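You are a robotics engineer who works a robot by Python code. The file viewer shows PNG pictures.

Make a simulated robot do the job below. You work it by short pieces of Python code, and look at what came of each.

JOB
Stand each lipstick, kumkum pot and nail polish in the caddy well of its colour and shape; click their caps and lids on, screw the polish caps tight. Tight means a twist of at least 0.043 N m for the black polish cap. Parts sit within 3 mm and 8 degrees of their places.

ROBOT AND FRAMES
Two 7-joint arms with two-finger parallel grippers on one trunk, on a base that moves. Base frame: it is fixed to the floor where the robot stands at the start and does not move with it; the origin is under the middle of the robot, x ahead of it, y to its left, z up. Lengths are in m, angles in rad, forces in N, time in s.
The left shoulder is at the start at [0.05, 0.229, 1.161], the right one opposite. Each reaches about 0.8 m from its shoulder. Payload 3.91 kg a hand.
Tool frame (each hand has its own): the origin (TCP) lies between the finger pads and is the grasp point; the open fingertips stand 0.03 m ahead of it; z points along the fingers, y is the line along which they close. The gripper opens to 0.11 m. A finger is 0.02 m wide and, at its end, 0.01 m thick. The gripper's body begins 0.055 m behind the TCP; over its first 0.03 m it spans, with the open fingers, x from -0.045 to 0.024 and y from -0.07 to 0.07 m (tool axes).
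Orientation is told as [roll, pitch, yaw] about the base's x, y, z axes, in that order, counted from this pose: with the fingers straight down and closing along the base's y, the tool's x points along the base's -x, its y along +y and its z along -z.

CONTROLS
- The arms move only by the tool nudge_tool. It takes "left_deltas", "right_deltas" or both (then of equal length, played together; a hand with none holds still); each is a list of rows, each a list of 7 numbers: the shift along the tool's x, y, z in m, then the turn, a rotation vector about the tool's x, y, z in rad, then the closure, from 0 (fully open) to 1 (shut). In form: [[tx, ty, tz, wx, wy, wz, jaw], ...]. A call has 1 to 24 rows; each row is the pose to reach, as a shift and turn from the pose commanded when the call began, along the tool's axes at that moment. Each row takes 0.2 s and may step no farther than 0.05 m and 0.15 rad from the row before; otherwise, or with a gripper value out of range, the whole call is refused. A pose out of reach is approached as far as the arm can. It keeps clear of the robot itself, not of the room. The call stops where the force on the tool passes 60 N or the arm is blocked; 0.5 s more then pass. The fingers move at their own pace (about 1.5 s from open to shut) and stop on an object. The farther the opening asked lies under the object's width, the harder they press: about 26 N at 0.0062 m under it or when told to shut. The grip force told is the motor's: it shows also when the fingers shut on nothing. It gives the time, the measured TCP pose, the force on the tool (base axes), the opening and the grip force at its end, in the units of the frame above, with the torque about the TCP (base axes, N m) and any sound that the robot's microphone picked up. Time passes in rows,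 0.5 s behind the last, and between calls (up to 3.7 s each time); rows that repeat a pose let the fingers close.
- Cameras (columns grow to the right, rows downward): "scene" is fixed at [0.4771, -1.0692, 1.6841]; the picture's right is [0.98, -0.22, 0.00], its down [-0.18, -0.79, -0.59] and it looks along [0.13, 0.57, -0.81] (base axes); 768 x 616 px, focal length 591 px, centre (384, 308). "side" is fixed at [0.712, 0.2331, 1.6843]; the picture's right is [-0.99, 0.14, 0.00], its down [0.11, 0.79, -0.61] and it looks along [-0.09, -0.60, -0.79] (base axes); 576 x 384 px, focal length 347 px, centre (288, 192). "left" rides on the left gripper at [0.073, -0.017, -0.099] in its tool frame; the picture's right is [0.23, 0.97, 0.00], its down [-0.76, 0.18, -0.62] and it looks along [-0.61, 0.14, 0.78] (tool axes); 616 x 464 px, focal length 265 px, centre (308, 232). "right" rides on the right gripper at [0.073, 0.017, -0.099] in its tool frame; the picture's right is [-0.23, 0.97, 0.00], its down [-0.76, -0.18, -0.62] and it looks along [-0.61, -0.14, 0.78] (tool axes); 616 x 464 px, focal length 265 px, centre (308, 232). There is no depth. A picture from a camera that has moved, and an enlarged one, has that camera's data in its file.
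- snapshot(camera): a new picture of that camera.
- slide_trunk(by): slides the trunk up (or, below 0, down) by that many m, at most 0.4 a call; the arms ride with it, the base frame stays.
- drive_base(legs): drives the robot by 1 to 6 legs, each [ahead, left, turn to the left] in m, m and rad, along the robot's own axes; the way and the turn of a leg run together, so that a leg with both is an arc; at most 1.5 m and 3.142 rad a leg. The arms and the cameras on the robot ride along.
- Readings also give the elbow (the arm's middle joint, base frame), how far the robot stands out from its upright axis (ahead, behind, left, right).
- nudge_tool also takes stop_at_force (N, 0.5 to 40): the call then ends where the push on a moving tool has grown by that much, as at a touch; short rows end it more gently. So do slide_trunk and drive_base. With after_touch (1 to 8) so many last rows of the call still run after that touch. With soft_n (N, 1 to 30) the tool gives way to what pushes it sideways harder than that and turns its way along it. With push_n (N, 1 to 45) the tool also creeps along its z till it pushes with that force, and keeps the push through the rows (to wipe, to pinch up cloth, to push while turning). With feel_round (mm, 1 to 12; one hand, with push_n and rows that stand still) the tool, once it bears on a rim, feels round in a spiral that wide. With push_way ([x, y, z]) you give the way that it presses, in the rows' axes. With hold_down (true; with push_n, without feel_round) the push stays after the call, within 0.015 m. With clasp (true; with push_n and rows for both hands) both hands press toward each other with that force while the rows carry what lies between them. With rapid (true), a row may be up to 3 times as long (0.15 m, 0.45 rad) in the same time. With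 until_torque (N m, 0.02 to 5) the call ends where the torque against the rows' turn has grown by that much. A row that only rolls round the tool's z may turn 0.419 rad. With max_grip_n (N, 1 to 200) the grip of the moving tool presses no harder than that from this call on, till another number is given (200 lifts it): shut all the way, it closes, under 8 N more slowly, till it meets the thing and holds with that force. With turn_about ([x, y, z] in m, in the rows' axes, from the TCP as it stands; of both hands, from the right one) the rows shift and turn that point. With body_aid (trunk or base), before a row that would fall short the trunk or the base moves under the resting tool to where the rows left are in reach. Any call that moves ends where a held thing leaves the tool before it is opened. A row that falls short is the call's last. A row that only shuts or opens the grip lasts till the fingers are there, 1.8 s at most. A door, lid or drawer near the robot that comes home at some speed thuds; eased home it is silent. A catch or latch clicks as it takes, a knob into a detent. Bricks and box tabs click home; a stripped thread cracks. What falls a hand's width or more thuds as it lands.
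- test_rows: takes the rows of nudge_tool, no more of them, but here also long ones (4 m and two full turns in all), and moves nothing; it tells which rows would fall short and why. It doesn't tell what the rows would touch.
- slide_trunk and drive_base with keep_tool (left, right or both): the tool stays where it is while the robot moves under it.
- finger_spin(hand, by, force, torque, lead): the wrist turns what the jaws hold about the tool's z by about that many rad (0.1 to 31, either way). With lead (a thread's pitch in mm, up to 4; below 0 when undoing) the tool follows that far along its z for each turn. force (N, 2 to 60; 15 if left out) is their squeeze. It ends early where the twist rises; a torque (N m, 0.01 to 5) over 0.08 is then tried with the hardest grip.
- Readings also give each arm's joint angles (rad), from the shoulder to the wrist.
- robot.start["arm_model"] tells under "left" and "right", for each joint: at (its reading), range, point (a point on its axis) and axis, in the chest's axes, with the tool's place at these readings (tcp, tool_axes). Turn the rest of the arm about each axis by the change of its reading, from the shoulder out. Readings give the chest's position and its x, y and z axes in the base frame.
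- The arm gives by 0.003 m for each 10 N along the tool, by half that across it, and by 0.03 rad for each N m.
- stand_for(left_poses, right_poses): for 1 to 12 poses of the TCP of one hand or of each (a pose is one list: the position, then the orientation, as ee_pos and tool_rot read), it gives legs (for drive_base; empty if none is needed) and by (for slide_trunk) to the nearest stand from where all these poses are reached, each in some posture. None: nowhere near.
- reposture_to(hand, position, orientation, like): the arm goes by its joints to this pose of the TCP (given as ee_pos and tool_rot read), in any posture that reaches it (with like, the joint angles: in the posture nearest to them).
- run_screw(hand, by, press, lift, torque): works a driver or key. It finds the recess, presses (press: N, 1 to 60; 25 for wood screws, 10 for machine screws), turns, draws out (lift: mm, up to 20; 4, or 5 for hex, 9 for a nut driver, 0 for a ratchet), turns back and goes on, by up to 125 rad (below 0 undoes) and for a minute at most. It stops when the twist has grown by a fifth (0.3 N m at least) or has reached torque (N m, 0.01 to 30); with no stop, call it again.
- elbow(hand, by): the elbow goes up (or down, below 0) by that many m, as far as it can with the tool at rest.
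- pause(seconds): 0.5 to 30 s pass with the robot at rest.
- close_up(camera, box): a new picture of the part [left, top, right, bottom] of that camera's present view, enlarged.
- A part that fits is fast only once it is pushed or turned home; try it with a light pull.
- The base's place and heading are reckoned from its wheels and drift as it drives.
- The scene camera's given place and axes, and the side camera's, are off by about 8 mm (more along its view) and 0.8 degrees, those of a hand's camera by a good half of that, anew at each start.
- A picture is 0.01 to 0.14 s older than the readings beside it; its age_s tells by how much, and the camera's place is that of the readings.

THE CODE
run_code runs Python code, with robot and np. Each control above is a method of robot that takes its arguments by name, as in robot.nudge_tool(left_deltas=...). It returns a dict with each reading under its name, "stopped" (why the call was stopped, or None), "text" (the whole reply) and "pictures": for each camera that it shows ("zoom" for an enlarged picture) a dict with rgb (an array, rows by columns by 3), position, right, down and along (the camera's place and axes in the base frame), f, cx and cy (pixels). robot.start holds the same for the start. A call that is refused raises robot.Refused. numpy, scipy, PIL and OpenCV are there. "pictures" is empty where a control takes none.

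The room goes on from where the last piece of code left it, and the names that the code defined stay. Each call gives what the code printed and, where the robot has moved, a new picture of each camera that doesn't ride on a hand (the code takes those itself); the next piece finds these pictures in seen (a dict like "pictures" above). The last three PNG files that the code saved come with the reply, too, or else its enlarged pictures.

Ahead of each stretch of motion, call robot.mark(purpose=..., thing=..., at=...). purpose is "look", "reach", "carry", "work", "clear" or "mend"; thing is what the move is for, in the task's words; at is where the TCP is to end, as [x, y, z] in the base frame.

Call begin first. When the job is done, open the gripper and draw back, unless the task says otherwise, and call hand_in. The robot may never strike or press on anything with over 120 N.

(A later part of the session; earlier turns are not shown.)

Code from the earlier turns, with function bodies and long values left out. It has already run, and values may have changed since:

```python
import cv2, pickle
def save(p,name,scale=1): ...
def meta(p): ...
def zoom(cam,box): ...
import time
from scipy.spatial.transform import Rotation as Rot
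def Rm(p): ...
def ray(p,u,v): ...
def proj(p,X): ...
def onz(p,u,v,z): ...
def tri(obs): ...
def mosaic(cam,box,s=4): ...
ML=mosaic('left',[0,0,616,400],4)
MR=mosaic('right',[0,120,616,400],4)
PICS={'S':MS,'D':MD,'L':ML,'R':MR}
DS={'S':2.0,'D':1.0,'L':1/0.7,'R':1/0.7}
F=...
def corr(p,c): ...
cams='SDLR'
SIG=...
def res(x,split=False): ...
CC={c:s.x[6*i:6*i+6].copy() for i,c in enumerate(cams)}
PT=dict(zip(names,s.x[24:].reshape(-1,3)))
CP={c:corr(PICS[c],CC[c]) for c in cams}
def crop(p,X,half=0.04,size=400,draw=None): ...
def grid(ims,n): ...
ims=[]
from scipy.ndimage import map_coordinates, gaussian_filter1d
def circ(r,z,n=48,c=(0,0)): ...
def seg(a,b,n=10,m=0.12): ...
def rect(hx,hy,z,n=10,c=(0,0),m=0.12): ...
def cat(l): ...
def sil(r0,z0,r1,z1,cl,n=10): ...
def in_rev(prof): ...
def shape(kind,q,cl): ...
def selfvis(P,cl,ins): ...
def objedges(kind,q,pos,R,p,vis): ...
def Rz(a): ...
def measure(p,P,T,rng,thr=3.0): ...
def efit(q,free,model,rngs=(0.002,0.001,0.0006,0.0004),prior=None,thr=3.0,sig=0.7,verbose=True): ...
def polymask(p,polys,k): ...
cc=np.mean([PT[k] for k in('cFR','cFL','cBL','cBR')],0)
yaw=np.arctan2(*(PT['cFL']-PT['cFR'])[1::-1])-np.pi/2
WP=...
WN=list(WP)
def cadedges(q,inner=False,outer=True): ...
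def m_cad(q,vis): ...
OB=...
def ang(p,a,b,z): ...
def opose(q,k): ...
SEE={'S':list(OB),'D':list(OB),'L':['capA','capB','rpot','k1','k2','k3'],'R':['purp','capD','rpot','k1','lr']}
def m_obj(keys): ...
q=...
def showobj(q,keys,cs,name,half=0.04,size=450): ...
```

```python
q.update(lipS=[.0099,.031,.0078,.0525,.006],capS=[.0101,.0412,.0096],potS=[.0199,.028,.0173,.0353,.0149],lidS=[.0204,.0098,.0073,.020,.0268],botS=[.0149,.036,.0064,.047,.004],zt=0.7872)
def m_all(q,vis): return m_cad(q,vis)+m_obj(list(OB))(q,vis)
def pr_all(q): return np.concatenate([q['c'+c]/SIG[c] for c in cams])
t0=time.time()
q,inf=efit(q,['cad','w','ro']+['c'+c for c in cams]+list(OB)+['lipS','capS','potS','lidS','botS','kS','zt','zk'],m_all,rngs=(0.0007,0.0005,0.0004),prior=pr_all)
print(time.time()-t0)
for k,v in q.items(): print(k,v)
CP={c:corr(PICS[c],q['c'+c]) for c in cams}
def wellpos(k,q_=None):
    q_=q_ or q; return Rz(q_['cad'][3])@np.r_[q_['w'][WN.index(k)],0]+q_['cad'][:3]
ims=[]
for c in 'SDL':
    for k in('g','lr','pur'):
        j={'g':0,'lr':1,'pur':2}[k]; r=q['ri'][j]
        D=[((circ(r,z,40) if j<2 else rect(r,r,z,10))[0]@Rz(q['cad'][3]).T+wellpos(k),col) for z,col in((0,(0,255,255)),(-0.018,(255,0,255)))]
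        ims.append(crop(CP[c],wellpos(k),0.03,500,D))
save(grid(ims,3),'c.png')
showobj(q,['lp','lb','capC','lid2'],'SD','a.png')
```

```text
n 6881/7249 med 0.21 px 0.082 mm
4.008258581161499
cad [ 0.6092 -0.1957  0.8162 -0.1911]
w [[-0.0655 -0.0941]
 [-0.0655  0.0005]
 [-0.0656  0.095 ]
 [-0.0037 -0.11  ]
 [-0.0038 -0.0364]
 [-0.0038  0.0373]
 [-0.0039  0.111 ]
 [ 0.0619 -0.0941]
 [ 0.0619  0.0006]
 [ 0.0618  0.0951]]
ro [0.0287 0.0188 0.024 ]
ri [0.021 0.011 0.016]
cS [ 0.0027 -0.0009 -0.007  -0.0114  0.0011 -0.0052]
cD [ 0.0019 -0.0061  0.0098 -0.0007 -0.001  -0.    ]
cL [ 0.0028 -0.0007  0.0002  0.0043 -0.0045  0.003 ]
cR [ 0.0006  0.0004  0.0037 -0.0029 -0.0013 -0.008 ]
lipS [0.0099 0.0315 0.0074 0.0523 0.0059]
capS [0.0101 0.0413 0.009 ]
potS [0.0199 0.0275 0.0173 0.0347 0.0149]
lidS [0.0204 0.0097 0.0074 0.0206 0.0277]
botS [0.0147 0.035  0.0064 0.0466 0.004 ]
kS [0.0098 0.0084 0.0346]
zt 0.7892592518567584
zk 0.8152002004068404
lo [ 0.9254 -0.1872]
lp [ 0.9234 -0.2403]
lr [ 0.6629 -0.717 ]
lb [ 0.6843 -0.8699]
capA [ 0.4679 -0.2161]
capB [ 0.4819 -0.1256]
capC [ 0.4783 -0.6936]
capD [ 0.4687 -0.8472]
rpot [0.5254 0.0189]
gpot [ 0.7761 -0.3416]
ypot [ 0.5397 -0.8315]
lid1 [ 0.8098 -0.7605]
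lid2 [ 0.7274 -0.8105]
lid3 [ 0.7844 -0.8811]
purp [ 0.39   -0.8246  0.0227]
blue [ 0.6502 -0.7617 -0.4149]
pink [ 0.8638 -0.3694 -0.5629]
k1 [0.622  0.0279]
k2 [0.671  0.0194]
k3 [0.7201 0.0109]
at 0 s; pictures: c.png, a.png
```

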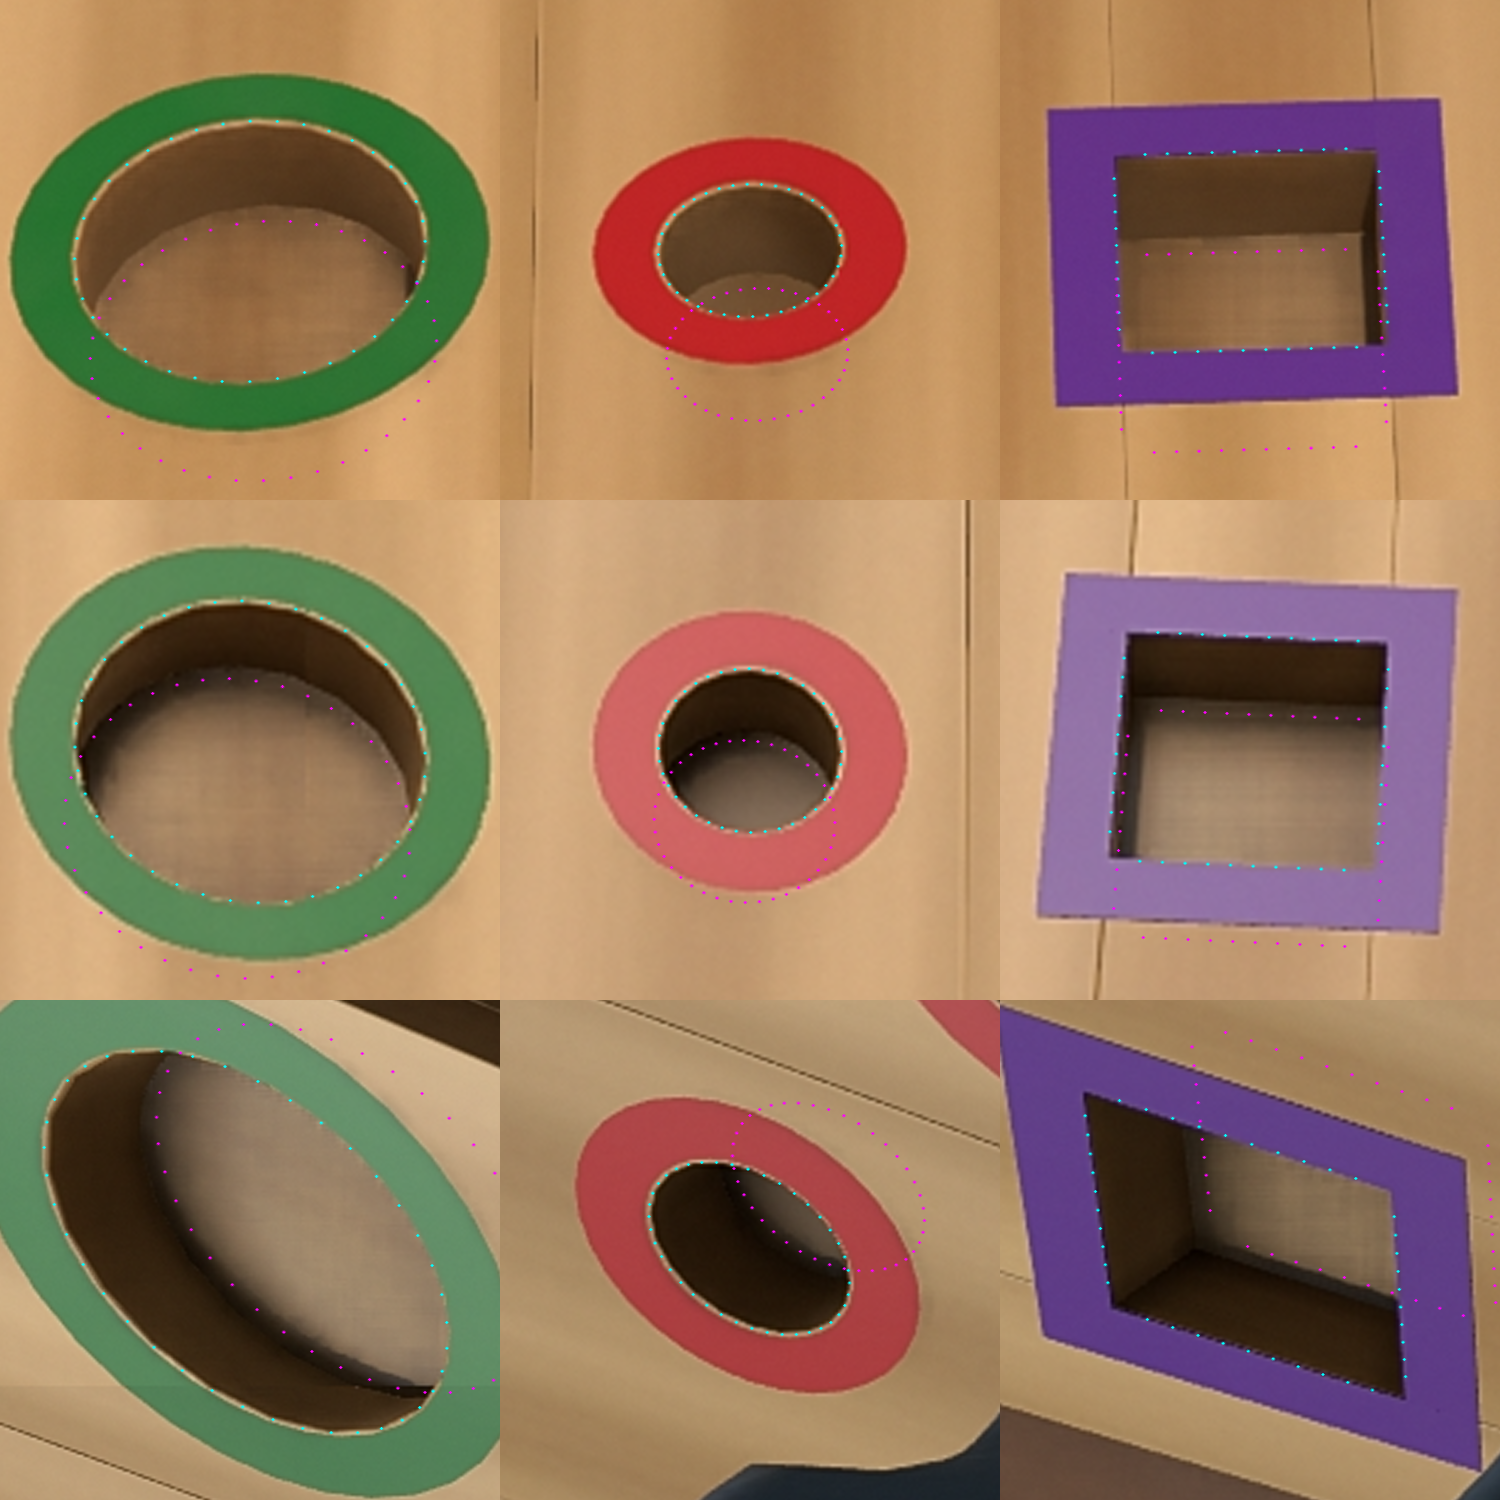

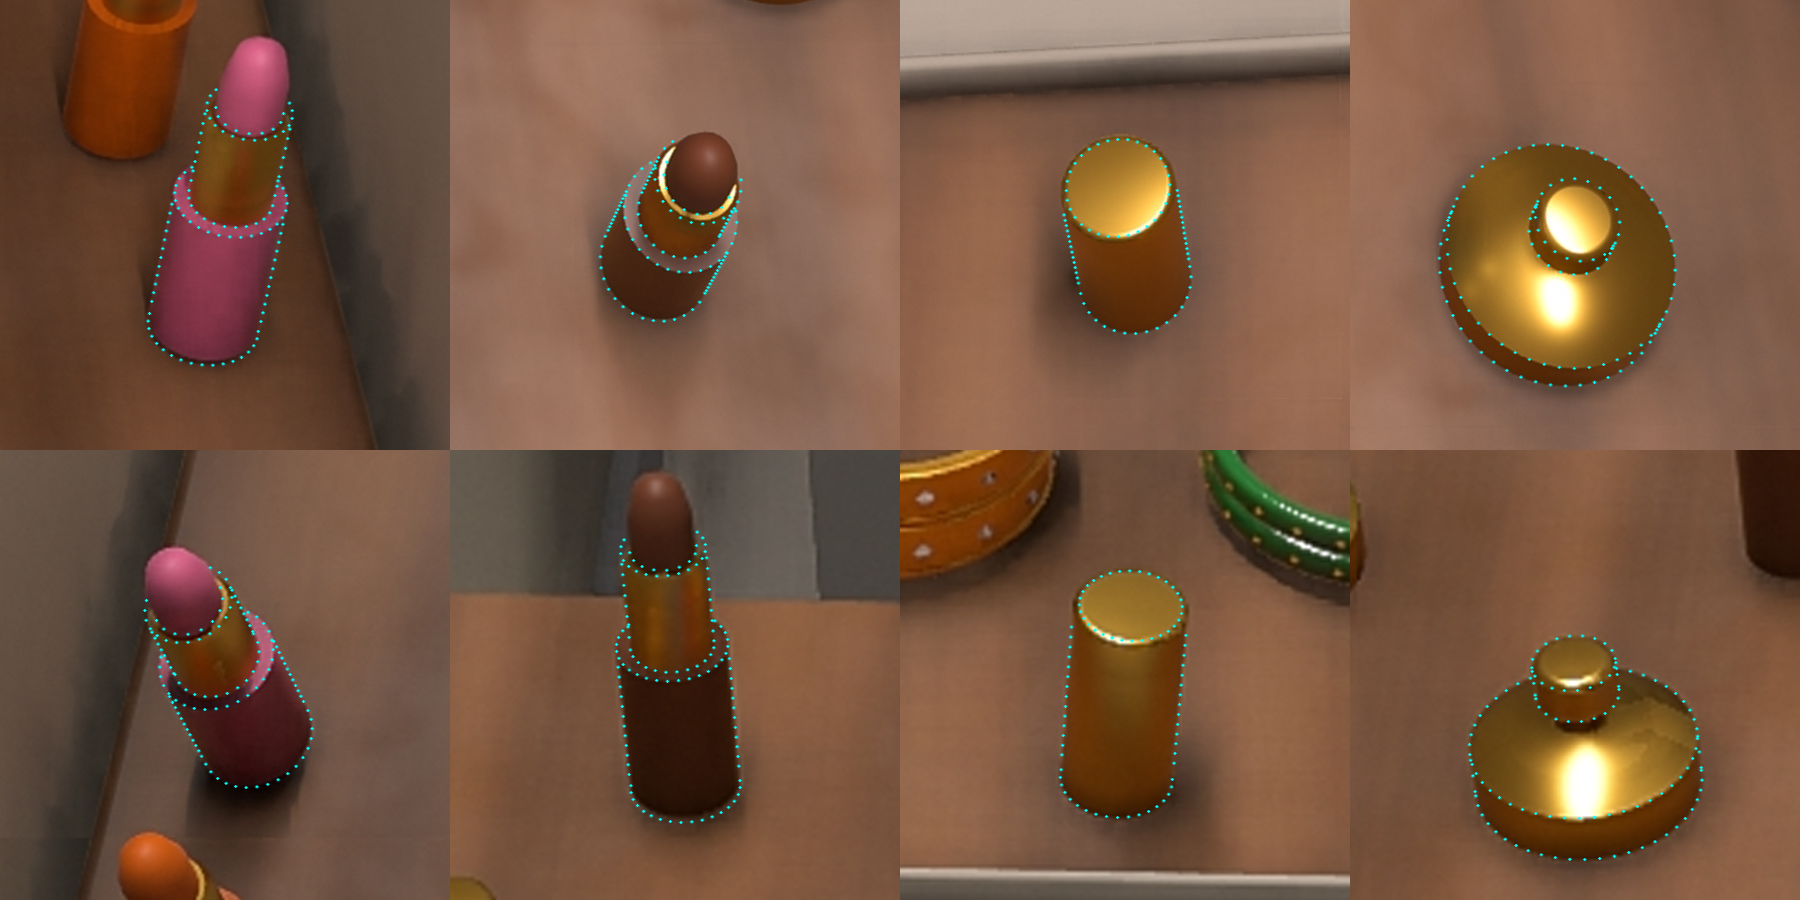

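```python
A1=mosaic('scene',[0,0,384,462],3); A2=mosaic('side',[340,0,576,384],3)
save(A1,'a.png');save(A2,'b.png')
for n in ('TFR','TBR','tFR','tFL','tBL','tBR'):
    PT[n]=tri([(CP[c],uv[0]*DS[c],uv[1]*DS[c]) for c,uv in F[n].items()])[0]
zt=float(q['zt'])
TFL=onz(CP['S'],161*2,64*2,zt);TBL=onz(CP['S'],748*2,43*2,zt)
print(PT['TFR'],PT['TBR'],TFL,TBL)
tyaw=np.arctan2(*(TFL-PT['TFR'])[1::-1])-np.pi/2; print(tyaw)
T0=np.r_[PT['TFR'][:2],0]
def toT(X): return (np.asarray(X)-T0)@Rz(tyaw)
def frT(X): return np.asarray(X)@Rz(tyaw).T+T0
print(toT(PT['TBR']),toT(TFL),toT(TBL))
for k in OB: print(k,toT(opose(q,k)[0]), (q[k][2]-tyaw) if OB[k]=='bot' else '')
for k in WN: print('w',k,toT(wellpos(k)))
for n,(a,b) in {'post1':((669,338),(503,945)),'post2':((654,207),(443,1260)),'post3':((641,94),(360,1628))}.items():
    PT[n],e=tri([(CP['S'],a[0]*2,a[1]*2),(CP['D'],*b)]); print(n,toT(PT[n]),e)
print('skirting',toT(onz(CP['S'],812*2,1550*2,0)),toT(onz(CP['S'],826*2,1615*2,0)),toT(onz(CP['D'],697,60,0)))
```

```text
[ 0.3179 -0.8615  0.7872] [ 0.8254 -0.9502  0.7877] [0.527  0.329  0.7893] [1.0345 0.2422 0.7893]
-0.17386343902825274
[0.5151 0.0004 0.7877] [-0.      1.2087  0.7893] [0.5149 1.211  0.7893]
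lo [0.4817 0.7693 0.7893] 
lp [0.4889 0.7166 0.7893] 
lr [0.3148 0.202  0.7893] 
lb [0.3624 0.0552 0.7893] 
capA [0.0361 0.6616 0.7893] 
capB [0.0342 0.7532 0.7893] 
capC [0.1289 0.1931 0.7893] 
capD [0.146  0.0402 0.7893] 
rpot [0.0521 0.903  0.7893] 
gpot [0.3614 0.5913 0.7893] 
ypot [0.2133 0.0679 0.7893] 
lid1 [0.467  0.1846 0.7893] 
lid2 [0.3945 0.1211 0.7893] 
lid3 [0.4629 0.0614 0.7893] 
purp [0.0646 0.0488 0.7893] 0.19657303098998125
blue [0.31   0.1558 0.7893] -0.24108127242338562
pink [0.4525 0.5791 0.7893] -0.38900263354172204
k1 [0.1456 0.9286 0.8152] 
k2 [0.1954 0.9287 0.8152] 
k3 [0.2452 0.9289 0.8152] 
w g [0.1046 0.6131 0.8162]
w r [0.1062 0.7077 0.8162]
w y [0.1077 0.8023 0.8162]
w lo [0.1661 0.5962 0.8162]
w lr [0.1673 0.6699 0.8162]
w lb [0.1685 0.7436 0.8162]
w lp [0.1697 0.8172 0.8162]
w pur [0.232  0.611  0.8162]
w pink [0.2336 0.7057 0.8162]
w blue [0.2351 0.8002 0.8162]
post1 [0.3738 0.7062 0.9017] [0.0001, 0.0001]
post2 [0.3785 0.8431 0.9009] [0.0013, 0.0013]
post3 [0.3847 0.9745 0.9027] [0.0004, 0.0004]
skirting [0.5131 0.1449 0.    ] [0.5164 0.093  0.    ] [ 0.5157 -1.0927  0.    ]
at 0 s; pictures: a.png, b.png
```

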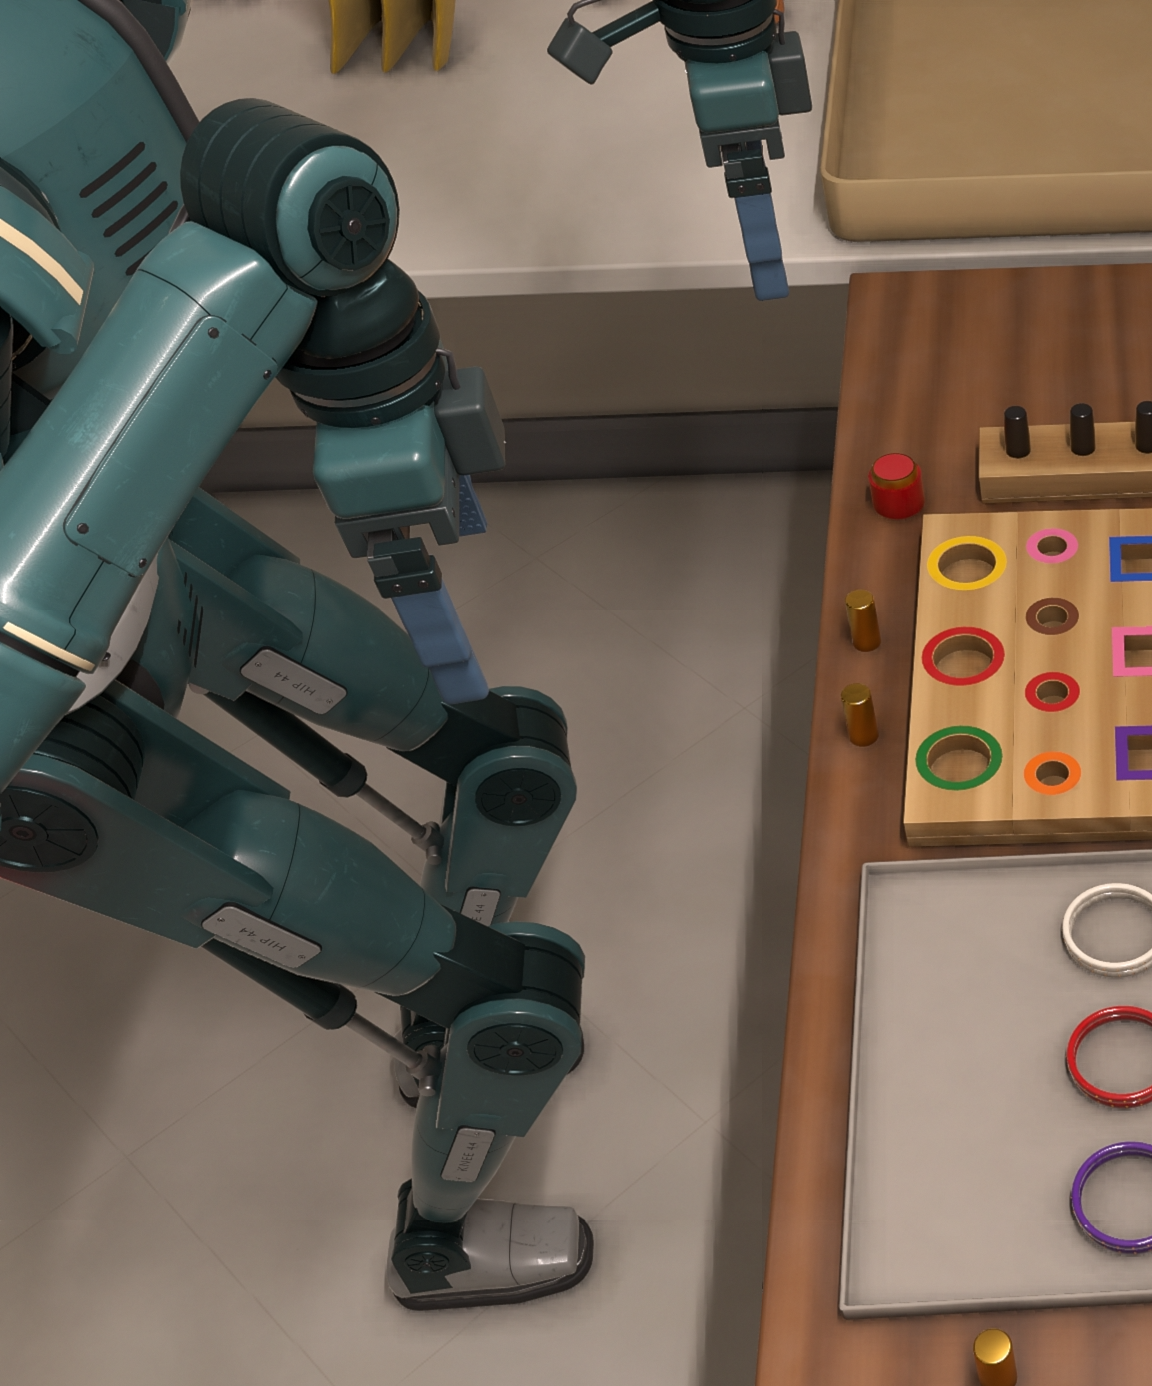

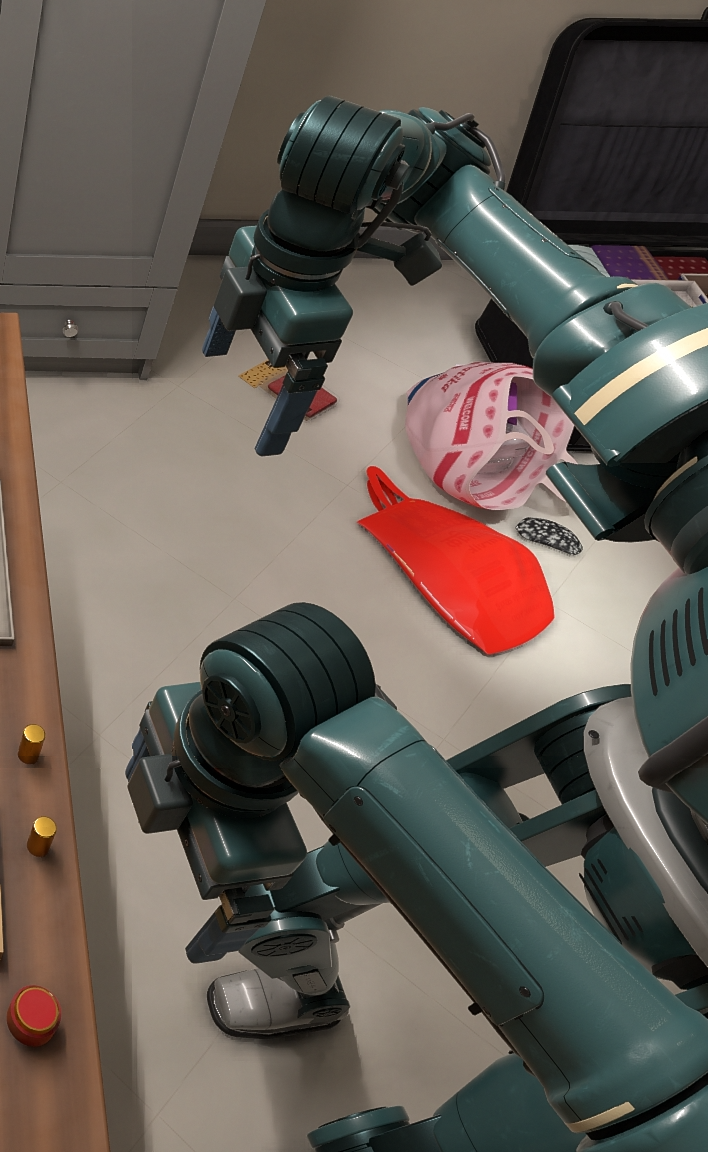

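```python
R0m=np.diag([-1.,1,-1])
def rot2R(rpy): return Rot.from_euler('xyz',rpy).as_matrix()@R0m
def R2rot(R): return Rot.from_matrix(R@R0m).as_euler('xyz')
G1=corr(mosaic('scene',[160,0,288,102],6),q['cS']); G2=corr(mosaic('scene',[50,30,178,240],6),q['cS'])
G3=corr(mosaic('side',[400,25,496,160],6),q['cD']); G4=corr(mosaic('side',[375,195,471,330],6),q['cD'])
def boxedges(b,n=25):
    x0,x1,y0,y1,z0,z1=b; E=[]
    for y in(y0,y1):
        for z in(z0,z1): E.append(seg((x0,y,z),(x1,y,z),n,0))
    for x in(x0,x1):
        for z in(z0,z1): E.append(seg((x,y0,z),(x,y1,z),n,0))
        for y in(y0,y1): E.append(seg((x,y,z0),(x,y,z1),n,0))
    return cat(E)[0]
st=robot.start
def showgrip(items):
    ims=[]
    for p,h in((G1,'left'),(G2,'right'),(G3,'right'),(G4,'left')):
        t=np.array(st[h+'_ee_pos']);R=rot2R(st[h+'_tool_rot']); sg=np.array([1,1 if h=='right' else -1,1])
        ims.append(crop(p,t+[-0.02,0,0.06],0.13,900,[((P*sg)@R.T+t,c) for P,c in items]))
    save(grid(ims,2),'a.png')
showgrip([(boxedges((-.01,.01,.055,.065,-.03,.03)),(0,255,255)),(boxedges((-.01,.01,-.065,-.055,-.03,.03)),(0,255,255)),(boxedges((-.024,.024,-.07,.07,-.085,-.055)),(255,0,255)),(np.array([[.073,.017,-.099]]),(255,255,0))])
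A2c=corr(A2,q['cD']);A1c=corr(A1,q['cS'])
for uv in[(358,520),(372,466),(490,655),(553,620),(420,620),(583,548),(410,420),(480,510),(300,415),(210,1000),(345,1010),(280,1037)]: print(uv,toT(onz(A2c,*uv,0.0)),onz(A2c,*uv,0.0))
for uv in[(388,1290),(593,1250),(480,1310),(400,1308)]: print(uv,onz(A1c,*uv,0.0))
print(toT([0,0,0]))
```

```text
(358, 520) [-0.8483 -0.3375 -0.    ] [-0.576  -1.0472 -0.    ]
(372, 466) [-0.9214 -0.4972 -0.    ] [-0.6757 -1.1919 -0.    ]
(490, 655) [-1.0107 -0.0014  0.    ] [-0.6778 -0.688   0.    ]
(553, 620) [-1.1633 -0.0886  0.    ] [-0.8432 -0.7476  0.    ]
(420, 620) [-0.901 -0.08   0.   ] [-0.5834 -0.7844  0.    ]
(583, 548) [-1.2955 -0.2757 -0.    ] [-1.0058 -0.909  -0.    ]
(410, 420) [-1.0489 -0.6466  0.    ] [-0.8271 -1.317   0.    ]
(480, 510) [-1.1169 -0.3745  0.    ] [-0.8469 -1.0372  0.    ]
(300, 415) [-0.7998 -0.6548  0.    ] [-0.5831 -1.3681  0.    ]
(210, 1000) [-0.3564  0.6576  0.    ] [ 0.0806 -0.1522  0.    ]
(345, 1010) [-0.5619  0.6657  0.    ] [-0.1204 -0.1087  0.    ]
(280, 1037) [-0.453   0.7084  0.    ] [-0.0057 -0.0854  0.    ]
(388, 1290) [-0.1197 -0.1261  0.    ]
(593, 1250) [ 0.0884 -0.1277  0.    ]
(480, 1310) [-0.0272 -0.1702  0.    ]
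(400, 1308) [-0.1072 -0.1495  0.    ]
[-0.4622  0.7936  0.    ]
at 0 s; pictures: a.png
```

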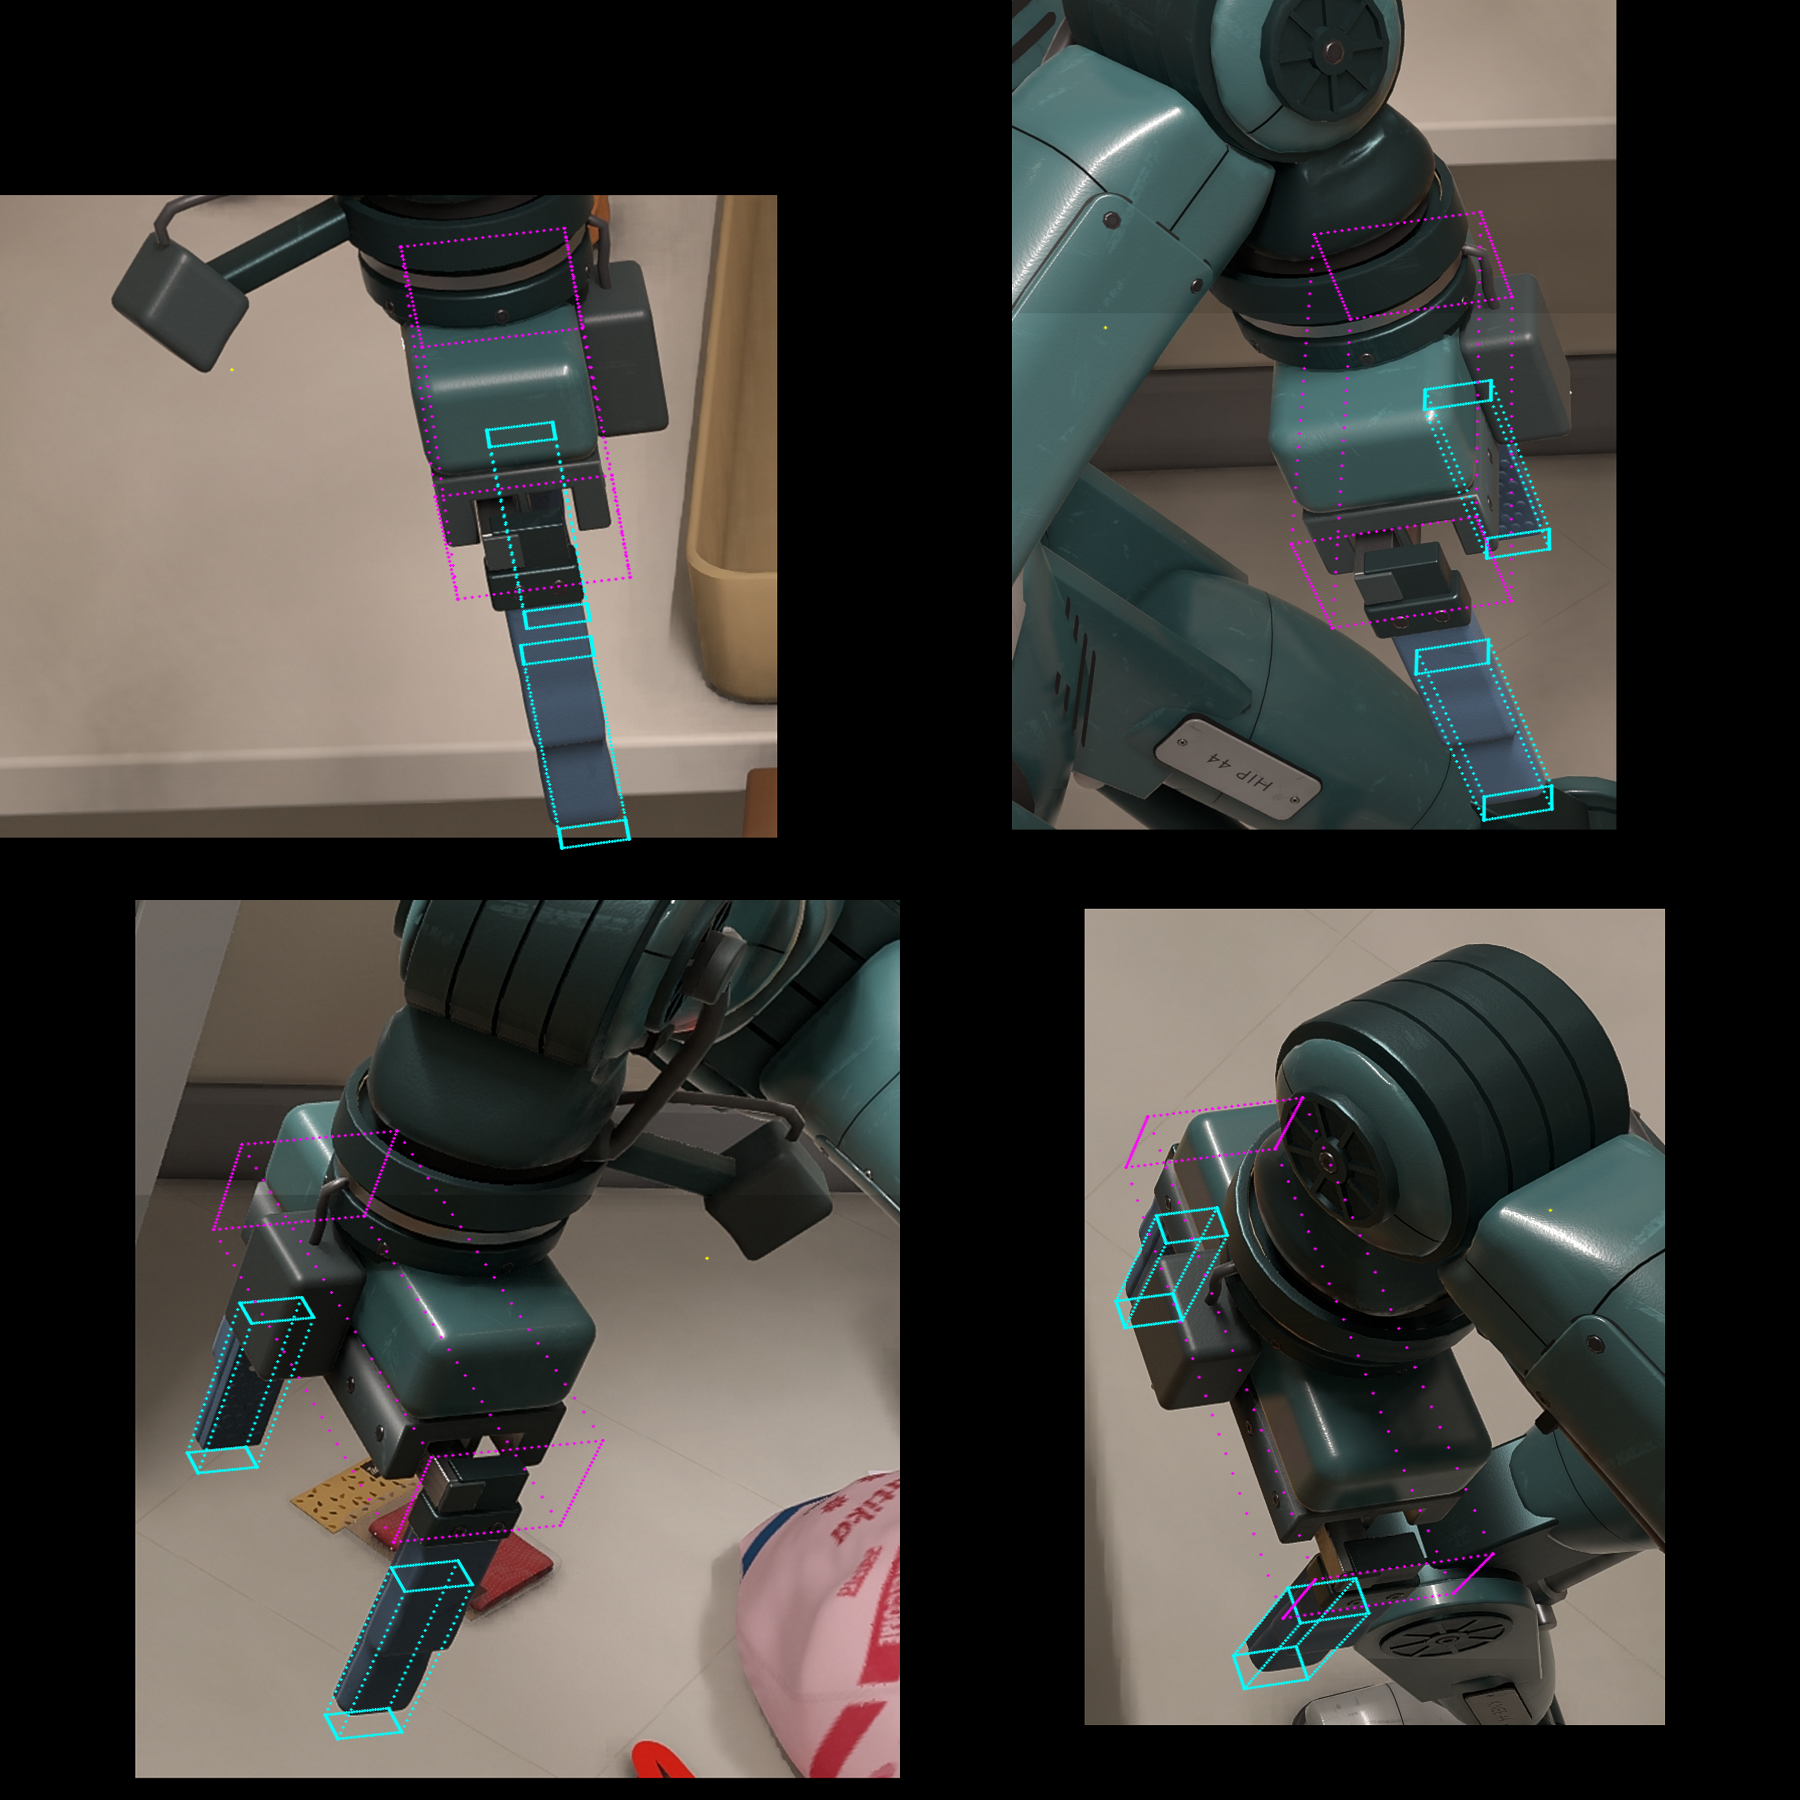

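```python
def ony(p,u,v,y):
    o,d=ray(p,u,v); return o+d*(y-o[1])/d[1]
for y in(-.16,-.18,-.2): print(y,'hip',ony(A1c,24,832,y),'knee',ony(A1c,514,1051,y),'plate',ony(A1c,250,855,y),ony(A1c,120,780,y))
for y in(-.05,-.07,-.09): print(y,'knee in',ony(A2c,283,944,y),'lknee in',ony(A1c,517,799,-y))
print('thigh top',[ony(A1c,*uv,-.12) for uv in[(250,795),(330,825),(420,890),(560,945)]])
print('pelvis',[ony(A1c,*uv,0) for uv in[(195,620),(157,575),(190,690)]],[ony(A2c,*uv,0) for uv in[(580,880),(630,850),(635,650)]])
print('bolt',tri([(A1c,105,660),(A2c,594,737)]))
print('chest',ony(A1c,195,120,0),ony(A1c,140,25,0))
def TR(yaw=0,pitch=0): return Rz(tyaw+yaw)@Rot.from_rotvec([0,-pitch,0]).as_matrix()@R0m
def pose6(p,R): return [float(a) for a in np.r_[p,R2rot(R)]]
R=TR(-0.2,0.3); p=np.r_[q['lp'],zt+0.025]-R[:,2]*0.022
print(robot.stand_for(right_poses=[pose6(p,R),pose6(p+[0,0,.12],R)])['text'])
print(robot.stand_for(left_poses=[pose6(p,R),pose6(p+[0,0,.12],R)])['text'])
```

```text
-0.16 hip [-0.0944 -0.16    0.7728] knee [ 0.1277 -0.16    0.4212] plate [ 0.0283 -0.16    0.7137] [-0.0181 -0.16    0.8059]
-0.18 hip [-0.0819 -0.18    0.7929] knee [ 0.1354 -0.18    0.449 ] plate [ 0.0382 -0.18    0.7351] [-0.0072 -0.18    0.8253]
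-0.2 hip [-0.0693 -0.2     0.813 ] knee [ 0.1431 -0.2     0.4768] plate [ 0.048  -0.2     0.7565] [ 0.0037 -0.2     0.8447]
-0.05 knee in [ 0.23   -0.05    0.6414] lknee in [0.1564 0.05   0.5028]
-0.07 knee in [ 0.1949 -0.07    0.5652] lknee in [0.1506 0.07   0.4816]
-0.09 knee in [ 0.1598 -0.09    0.489 ] lknee in [0.1449 0.09   0.4605]
thigh top [array([ 0.0328, -0.12  ,  0.7323]), array([ 0.072 , -0.12  ,  0.6883]), array([ 0.1076, -0.12  ,  0.5998]), array([ 0.1886, -0.12  ,  0.5016])]
pelvis [array([0.0113, 0.    , 0.7956]), array([0.0043, 0.    , 0.8401]), array([-0.0194,  0.    ,  0.7308])] [array([0.0931, 0.    , 0.8877]), array([0.0877, 0.    , 0.9449]), array([0.2871, 0.    , 1.256 ])]
bolt (array([-0.0008, -0.1209,  0.8755]), [0.0004, 0.0004])
chest [0.1606 0.     1.1528] [0.1547 0.     1.2077]
legs: [[0.225, 0.0, 0.0], [0.0, 0.0, 0.524]]
by: -0.1
legs: [[0.225, -0.075, 0.0], [0.0, 0.0, -1.047]]
by: 0.0
at 0 s; pictures: scene, side
```

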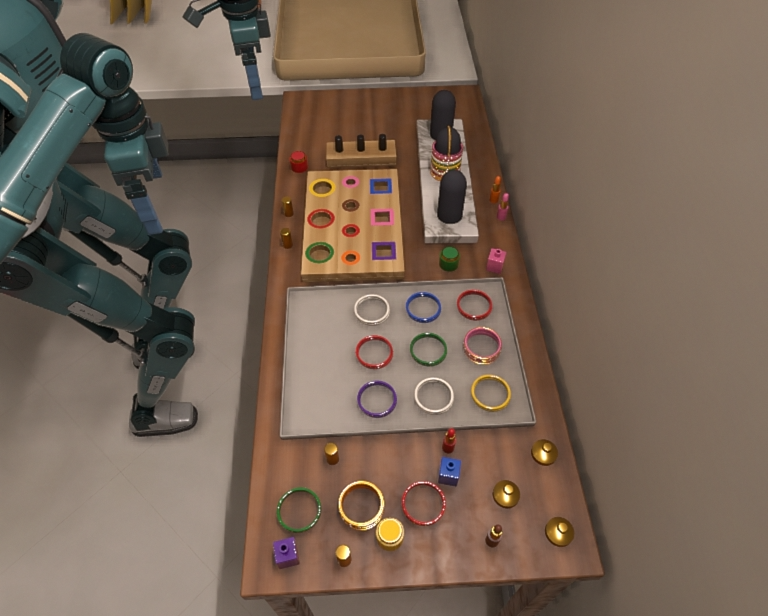

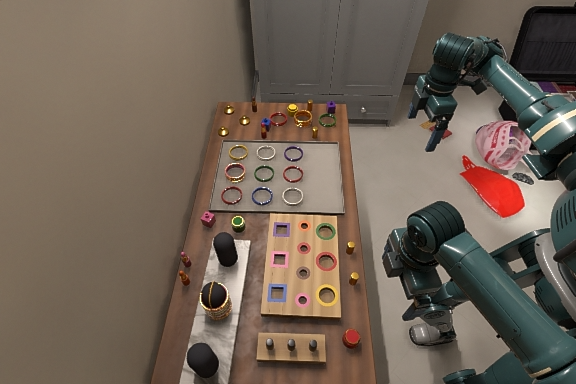

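```python
for n,(a,b) in {'goldb':((394.5,1297),(978,187)),'redb':((581,1298),(831,201)),'greenb':((206,1317),(1126,206))}.items():
    PT[n],e=tri([(CP['S'],a[0]*2,a[1]*2),(CP['D'],*b)]); print(n,toT(PT[n]),e)
print(np.linalg.norm(onz(CP['D'],925,187,PT['goldb'][2])-onz(CP['D'],1031,187,PT['goldb'][2]))/2,np.linalg.norm(onz(CP['D'],440,945,.902)-onz(CP['D'],567,945,.902))/2)
for n,(a,b) in {'slabFR':((583,501),(666,934)),'slabBR':((745,494),(440,919))}.items():
    PT[n],e=tri([(CP['S'],a[0]*2,a[1]*2),(CP['D'],*b)]); print(n,toT(PT[n]),e)
print('bangle stack top',toT(tri([(CP['S'],653*2,229*2),(CP['D'],447,1268)])[0]))
for n,(a,b) in {'rackFR':((289,268),(1109,1498)),'rackBL':((494,211),(699,1645))}.items():
    PT[n],e=tri([(CP['S'],a[0]*2,a[1]*2),(CP['D'],*b)]); print(n,toT(PT[n]),e)
W1=corr(zoom('scene',[460,540,555,616]),q['cS']); W2=corr(zoom('side',[205,45,301,109]),q['cD'])
save(W1,'a.png');save(W2,'b.png',2)
AM=robot.start['arm_model']
def fk(h,j):
    m=AM[h]; R=np.eye(3); t=np.zeros(3); pts=[];ax=[]
    for i in range(7):
        a=np.array(m['axis'][i]);a=a/np.linalg.norm(a);p=np.array(m['point'][i])
        pts.append(R@p+t);ax.append(R@a)
        Ri=cv2.Rodrigues(a*(j[i]-m['at'][i]))[0]; t=R@(p-Ri@p)+t; R=R@Ri
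    return R@np.array(m['tcp'])+t,R@np.array(m['tool_axes']).T,np.array(pts),np.array(ax)
def rv(R): return Rot.from_matrix(R).as_rotvec()
def ik(h,p,R,j0=None,it=150):
    m=AM[h]; j=np.array(m['at'] if j0 is None else j0,float); lo,hi=np.array(m['range']).T; lo=lo+.03;hi=hi-.03
    for _ in range(it):
        t,Rr,pts,ax=fk(h,j); e=np.r_[p-t,0.2*rv(R@Rr.T)]
        J=np.vstack([np.cross(ax,t-pts).T,0.2*ax.T]); Jp=J.T@np.linalg.inv(J@J.T+1e-4*np.eye(6))
        x=(2*j-lo-hi)/(hi-lo); d=Jp@e+(np.eye(7)-np.linalg.pinv(J)@J)@(-0.1*x**5)
        j=np.clip(j+d*min(1,0.25/(np.abs(d).max()+1e-9)),lo,hi)
        if np.abs(d).max()<2e-3: break
    return j,np.linalg.norm(e)
def inchest(stand,p,R):
    u,v,hd,z=stand; Rb=Rz(tyaw+hd); return Rb.T@(p-frT([u,v,z])),Rb.T@R
def gp(xy,z,yaw,pitch=0):
    R=TR(np.radians(yaw),np.radians(pitch)); return np.r_[xy[:2],z]-R[:,2]*0.022,R
def evalstand(stand,jobs):
    for h,n,(p,R) in jobs:
        pc,Rc=inchest(stand,p,R); j,e=ik(h,pc,Rc); pts=fk(h,j)[2]
        el=toT(Rz(tyaw+stand[2])@pts[3]+frT([stand[0],stand[1],stand[3]]))
        print(h[0],n.ljust(7),'err %.4f'%e,'reach %.3f'%np.linalg.norm(pts[5]-pts[1]),j.round(2),el.round(2))
zg=zt+0.025;zw=0.826
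JB=[('right','ypot',gp(q['ypot'],zg,-48)),('right','wy',gp(wellpos('y'),zw,60)),('right','blue',gp(q['blue'],zg,76)),('right','wblue',gp(wellpos('blue'),zw,89)),('right','wblue0',gp(wellpos('blue'),zw,-1)),('right','purp',gp(q['purp'],zg,11)),('right','wpur',gp(wellpos('pur'),zw,-1)),
('right','lid1',gp(q['lid1'],zg,0,10)),('right','lid3',gp(q['lid3'],zg,-10,10)),('right','wy',gp(wellpos('y'),zw,50,10)),('right','wg',gp(wellpos('g'),zw,50,10)),('right','capC',gp(q['capC'],zg,0)),('right','pink',gp(q['pink'],zg,-22)),
('left','k3',gp(q['k3'],zw,0)),('left','k1',gp(q['k1'],zw,0)),('left','wpur',gp(wellpos('pur'),.85,0)),('left','rpot',gp(q['rpot'],zg,0)),('left','capA',gp(q['capA'],zg,0))]
evalstand((-0.19,0.53,0.45,1.16),JB)
print()
JA=[('right','lp',gp(q['lp'],zg,-12,16)),('right','lo',gp(q['lo'],zg,8,16)),('right','wlp',gp(wellpos('lp'),zw,30,16)),('right','wlo',gp(wellpos('lo'),zw,30,16)),('right','rpot',gp(q['rpot'],zg,60)),('left','rpot',gp(q['rpot'],zg,0))]
evalstand((-0.21,0.72,0.45,1.16),JA)
```

```text
goldb [0.1733 0.1126 0.8171] [0.0001, 0.0001]
redb [0.2661 0.112  0.8027] [0.0002, 0.0002]
greenb [0.0792 0.1119 0.8038] [0.0, 0.0]
0.03328115298989967 0.0269095496118609
slabFR [0.317  0.6481 0.8116] [0.0008, 0.0008]
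slabBR [0.4257 0.6453 0.8149] [0.0001, 0.0001]
bangle stack top [0.3795 0.8401 0.8844]
rackFR [0.1159 0.8988 0.814 ] [0.0002, 0.0002]
rackBL [0.2749 0.958  0.8142] [0.0001, 0.0001]
r ypot    err 0.0000 reach 0.402 [ 0.68  2.02 -1.56  1.84 -1.35  0.71 -2.14] [0.01 0.05 1.25]
r wy      err 0.0000 reach 0.497 [ 1.37 -0.11 -1.75  1.37 -1.74  1.38 -2.23] [0.2  0.52 1.1 ]
r blue    err 0.2051 reach 0.424 [ 0.78  1.73 -1.33  1.74 -1.55  1.01 -2.97] [0.07 0.06 1.18]
r wblue   err 0.0310 reach 0.548 [ 1.42 -0.05 -1.77  1.05 -1.61  1.33 -2.97] [0.21 0.51 1.11]
r wblue0  err 0.0000 reach 0.548 [ 1.36 -0.04 -1.66  1.05 -1.71  1.39 -1.56] [0.21 0.51 1.09]
r purp    err 0.0643 reach 0.343 [ 0.9   2.35 -2.01  2.08 -1.53  0.55 -2.97] [-0.09  0.06  1.28]
r wpur    err 0.0000 reach 0.403 [ 1.34  0.59 -1.68  1.83 -1.82  1.39 -1.4 ] [0.26 0.32 1.1 ]
r lid1    err 0.0000 reach 0.520 [ 0.88  1.33 -1.15  1.24 -1.7   1.12 -2.79] [0.15 0.11 1.11]
r lid3    err 0.0071 reach 0.564 [ 0.8   1.37 -1.09  0.92 -1.53  1.09 -2.97] [0.14 0.1  1.11]
r wy      err 0.0000 reach 0.465 [ 1.38 -0.05 -1.78  1.54 -1.93  1.32 -1.89] [0.21 0.51 1.1 ]
r wg      err 0.0000 reach 0.298 [ 1.33  0.49 -1.84  2.25 -2.15  1.39 -1.71] [0.26 0.35 1.09]
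r capC    err 0.0000 reach 0.267 [ 0.24  2.09 -1.34  2.37 -2.03  0.5  -2.06] [0.05 0.08 1.29]
r pink    err 0.0000 reach 0.566 [ 1.33  0.46 -1.56  0.91 -1.69  1.36 -1.85] [0.26 0.36 1.09]
l k3      err 0.0000 reach 0.533 [ 1.43  0.45 -1.74  1.16 -1.59  1.31 -2.87] [-0.04  0.99  1.12]
l k1      err 0.0000 reach 0.443 [ 1.45  0.76 -1.79  1.65 -1.69  1.28 -2.67] [-0.12  1.04  1.13]
l wpur    err 0.0000 reach 0.508 [ 1.49 -0.11 -1.8   1.31 -1.59  1.34 -2.16] [0.05 0.84 1.13]
l rpot    err 0.0000 reach 0.356 [ 1.37  0.98 -1.79  2.03 -1.85  1.28 -2.49] [-0.19  1.06  1.12]
l capA    err 0.0000 reach 0.325 [ 1.45  0.27 -1.96  2.15 -1.91  1.29 -1.64] [-0.    0.95  1.12]

r lp      err 0.0000 reach 0.552 [ 1.34  0.58 -1.63  1.02 -1.91  1.2  -1.94] [0.24 0.51 1.1 ]
r lo      err 0.0000 reach 0.557 [ 1.34  0.5  -1.63  0.98 -1.87  1.13 -2.26] [0.24 0.54 1.09]
r wlp     err 0.0000 reach 0.339 [ 1.34  0.55 -1.8   2.1  -2.2   1.37 -1.56] [0.24 0.52 1.09]
r wlo     err 0.0162 reach 0.235 [ 0.56  1.43 -1.18  2.48 -2.41  1.2  -2.  ] [0.1  0.28 1.11]
r rpot    err 0.0000 reach 0.408 [ 1.37  0.1  -1.82  1.81 -1.84  1.36 -1.97] [0.21 0.66 1.09]
l rpot    err 0.0000 reach 0.347 [ 1.45  0.41 -1.92  2.07 -1.87  1.28 -1.87] [-0.05  1.17  1.12]
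at 0 s; pictures: a.png, b.png
```

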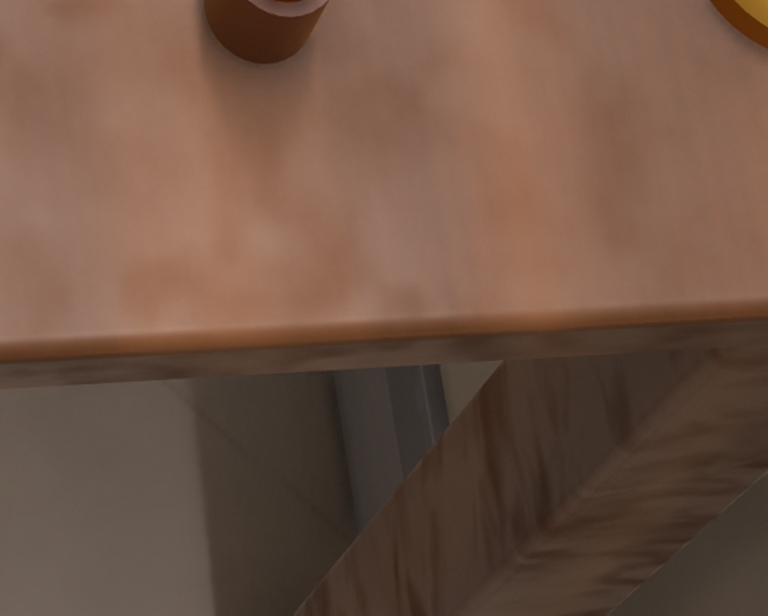

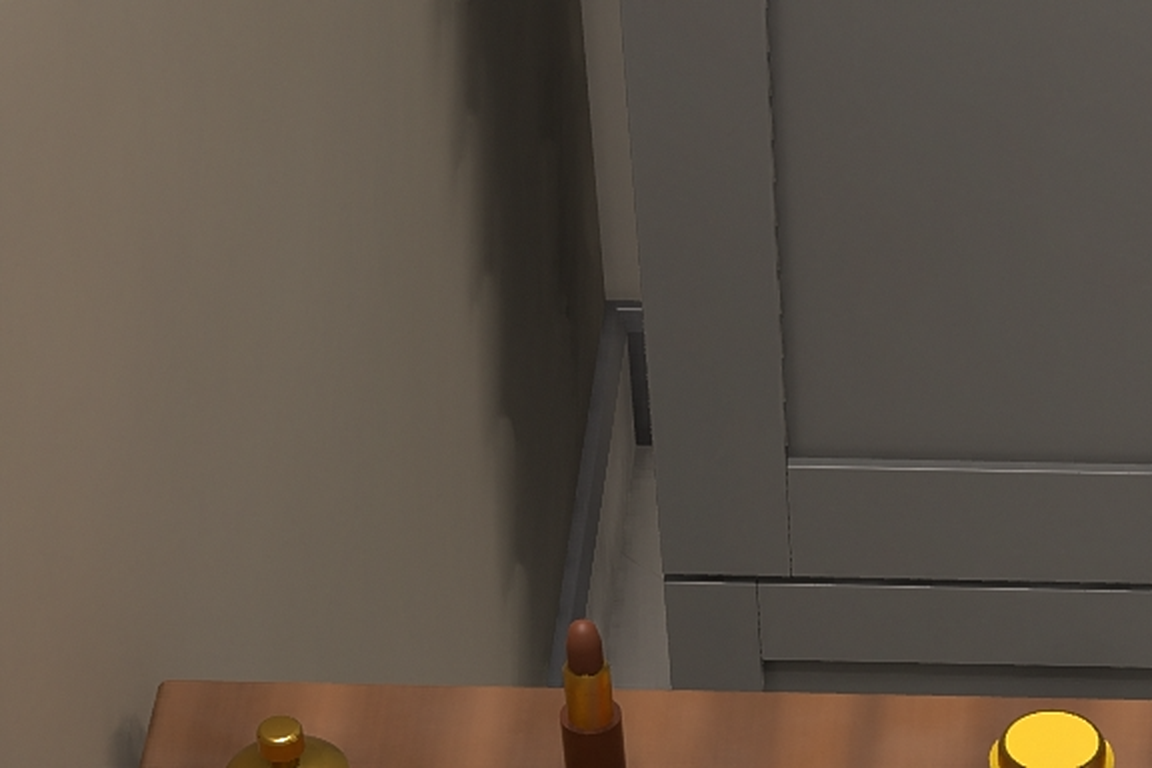

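```python
def onu(p,a,b,u):
    o,d=ray(p,a,b); oT=toT(o); dT=d@Rz(tyaw); return oT+dT*(u-oT[0])/dT[0]
a=toT(onz(W1,335,375,0));b=toT(onz(W1,358,530,0));print(a,b)
c=onu(W1,385,368,a[0]);print(c,toT(onz(W1,440,365,c[2])),toT(onz(W1,420,366,c[2])))
a=toT(onz(W2,637/2,445/2,0));c=onu(W2,628/2,330/2,a[0]);print(a,c,toT(onz(W2,606/2,302/2,c[2])),toT(onz(W2,552/2,670/2,c[2])))
```

```text
[0.5154 0.1459 0.    ] [0.515 0.1   0.   ]
[0.5154 0.131  0.0836] [0.5326 0.1309 0.0836] [0.5263 0.131  0.0836]
[ 0.5149 -1.2598  0.    ] [ 0.5149 -1.2601  0.0874] [ 0.5322 -1.2912  0.0874] [ 0.5305 -0.9079  0.0874]
at 0 s; pictures: none, as the robot has not moved
```

```python
G1r=mosaic('scene',[180,0,308,112],6); G2r=mosaic('scene',[70,130,198,240],6); G3r=mosaic('side',[395,70,491,160],6); G4r=mosaic('side',[375,215,471,330],6)
GR={'G1':(G1r,'cS','left'),'G2':(G2r,'cS','right'),'G3':(G3r,'cD','right'),'G4':(G4r,'cD','left')}
def sub(p,x0,y0,w,h,k): return cv2.resize(p['rgb'][y0:y0+h,x0:x0+w],None,fx=k,fy=k,interpolation=cv2.INTER_CUBIC)
save(np.hstack([sub(G1r,280,200,280,420,3),sub(G2r,230,230,320,420,3)]),'a.png')
save(np.hstack([sub(G3r,60,90,300,420,3),sub(G4r,20,230,300,420,3)]),'b.png')
```

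```text
at 0 s; pictures: a.png, b.png
```

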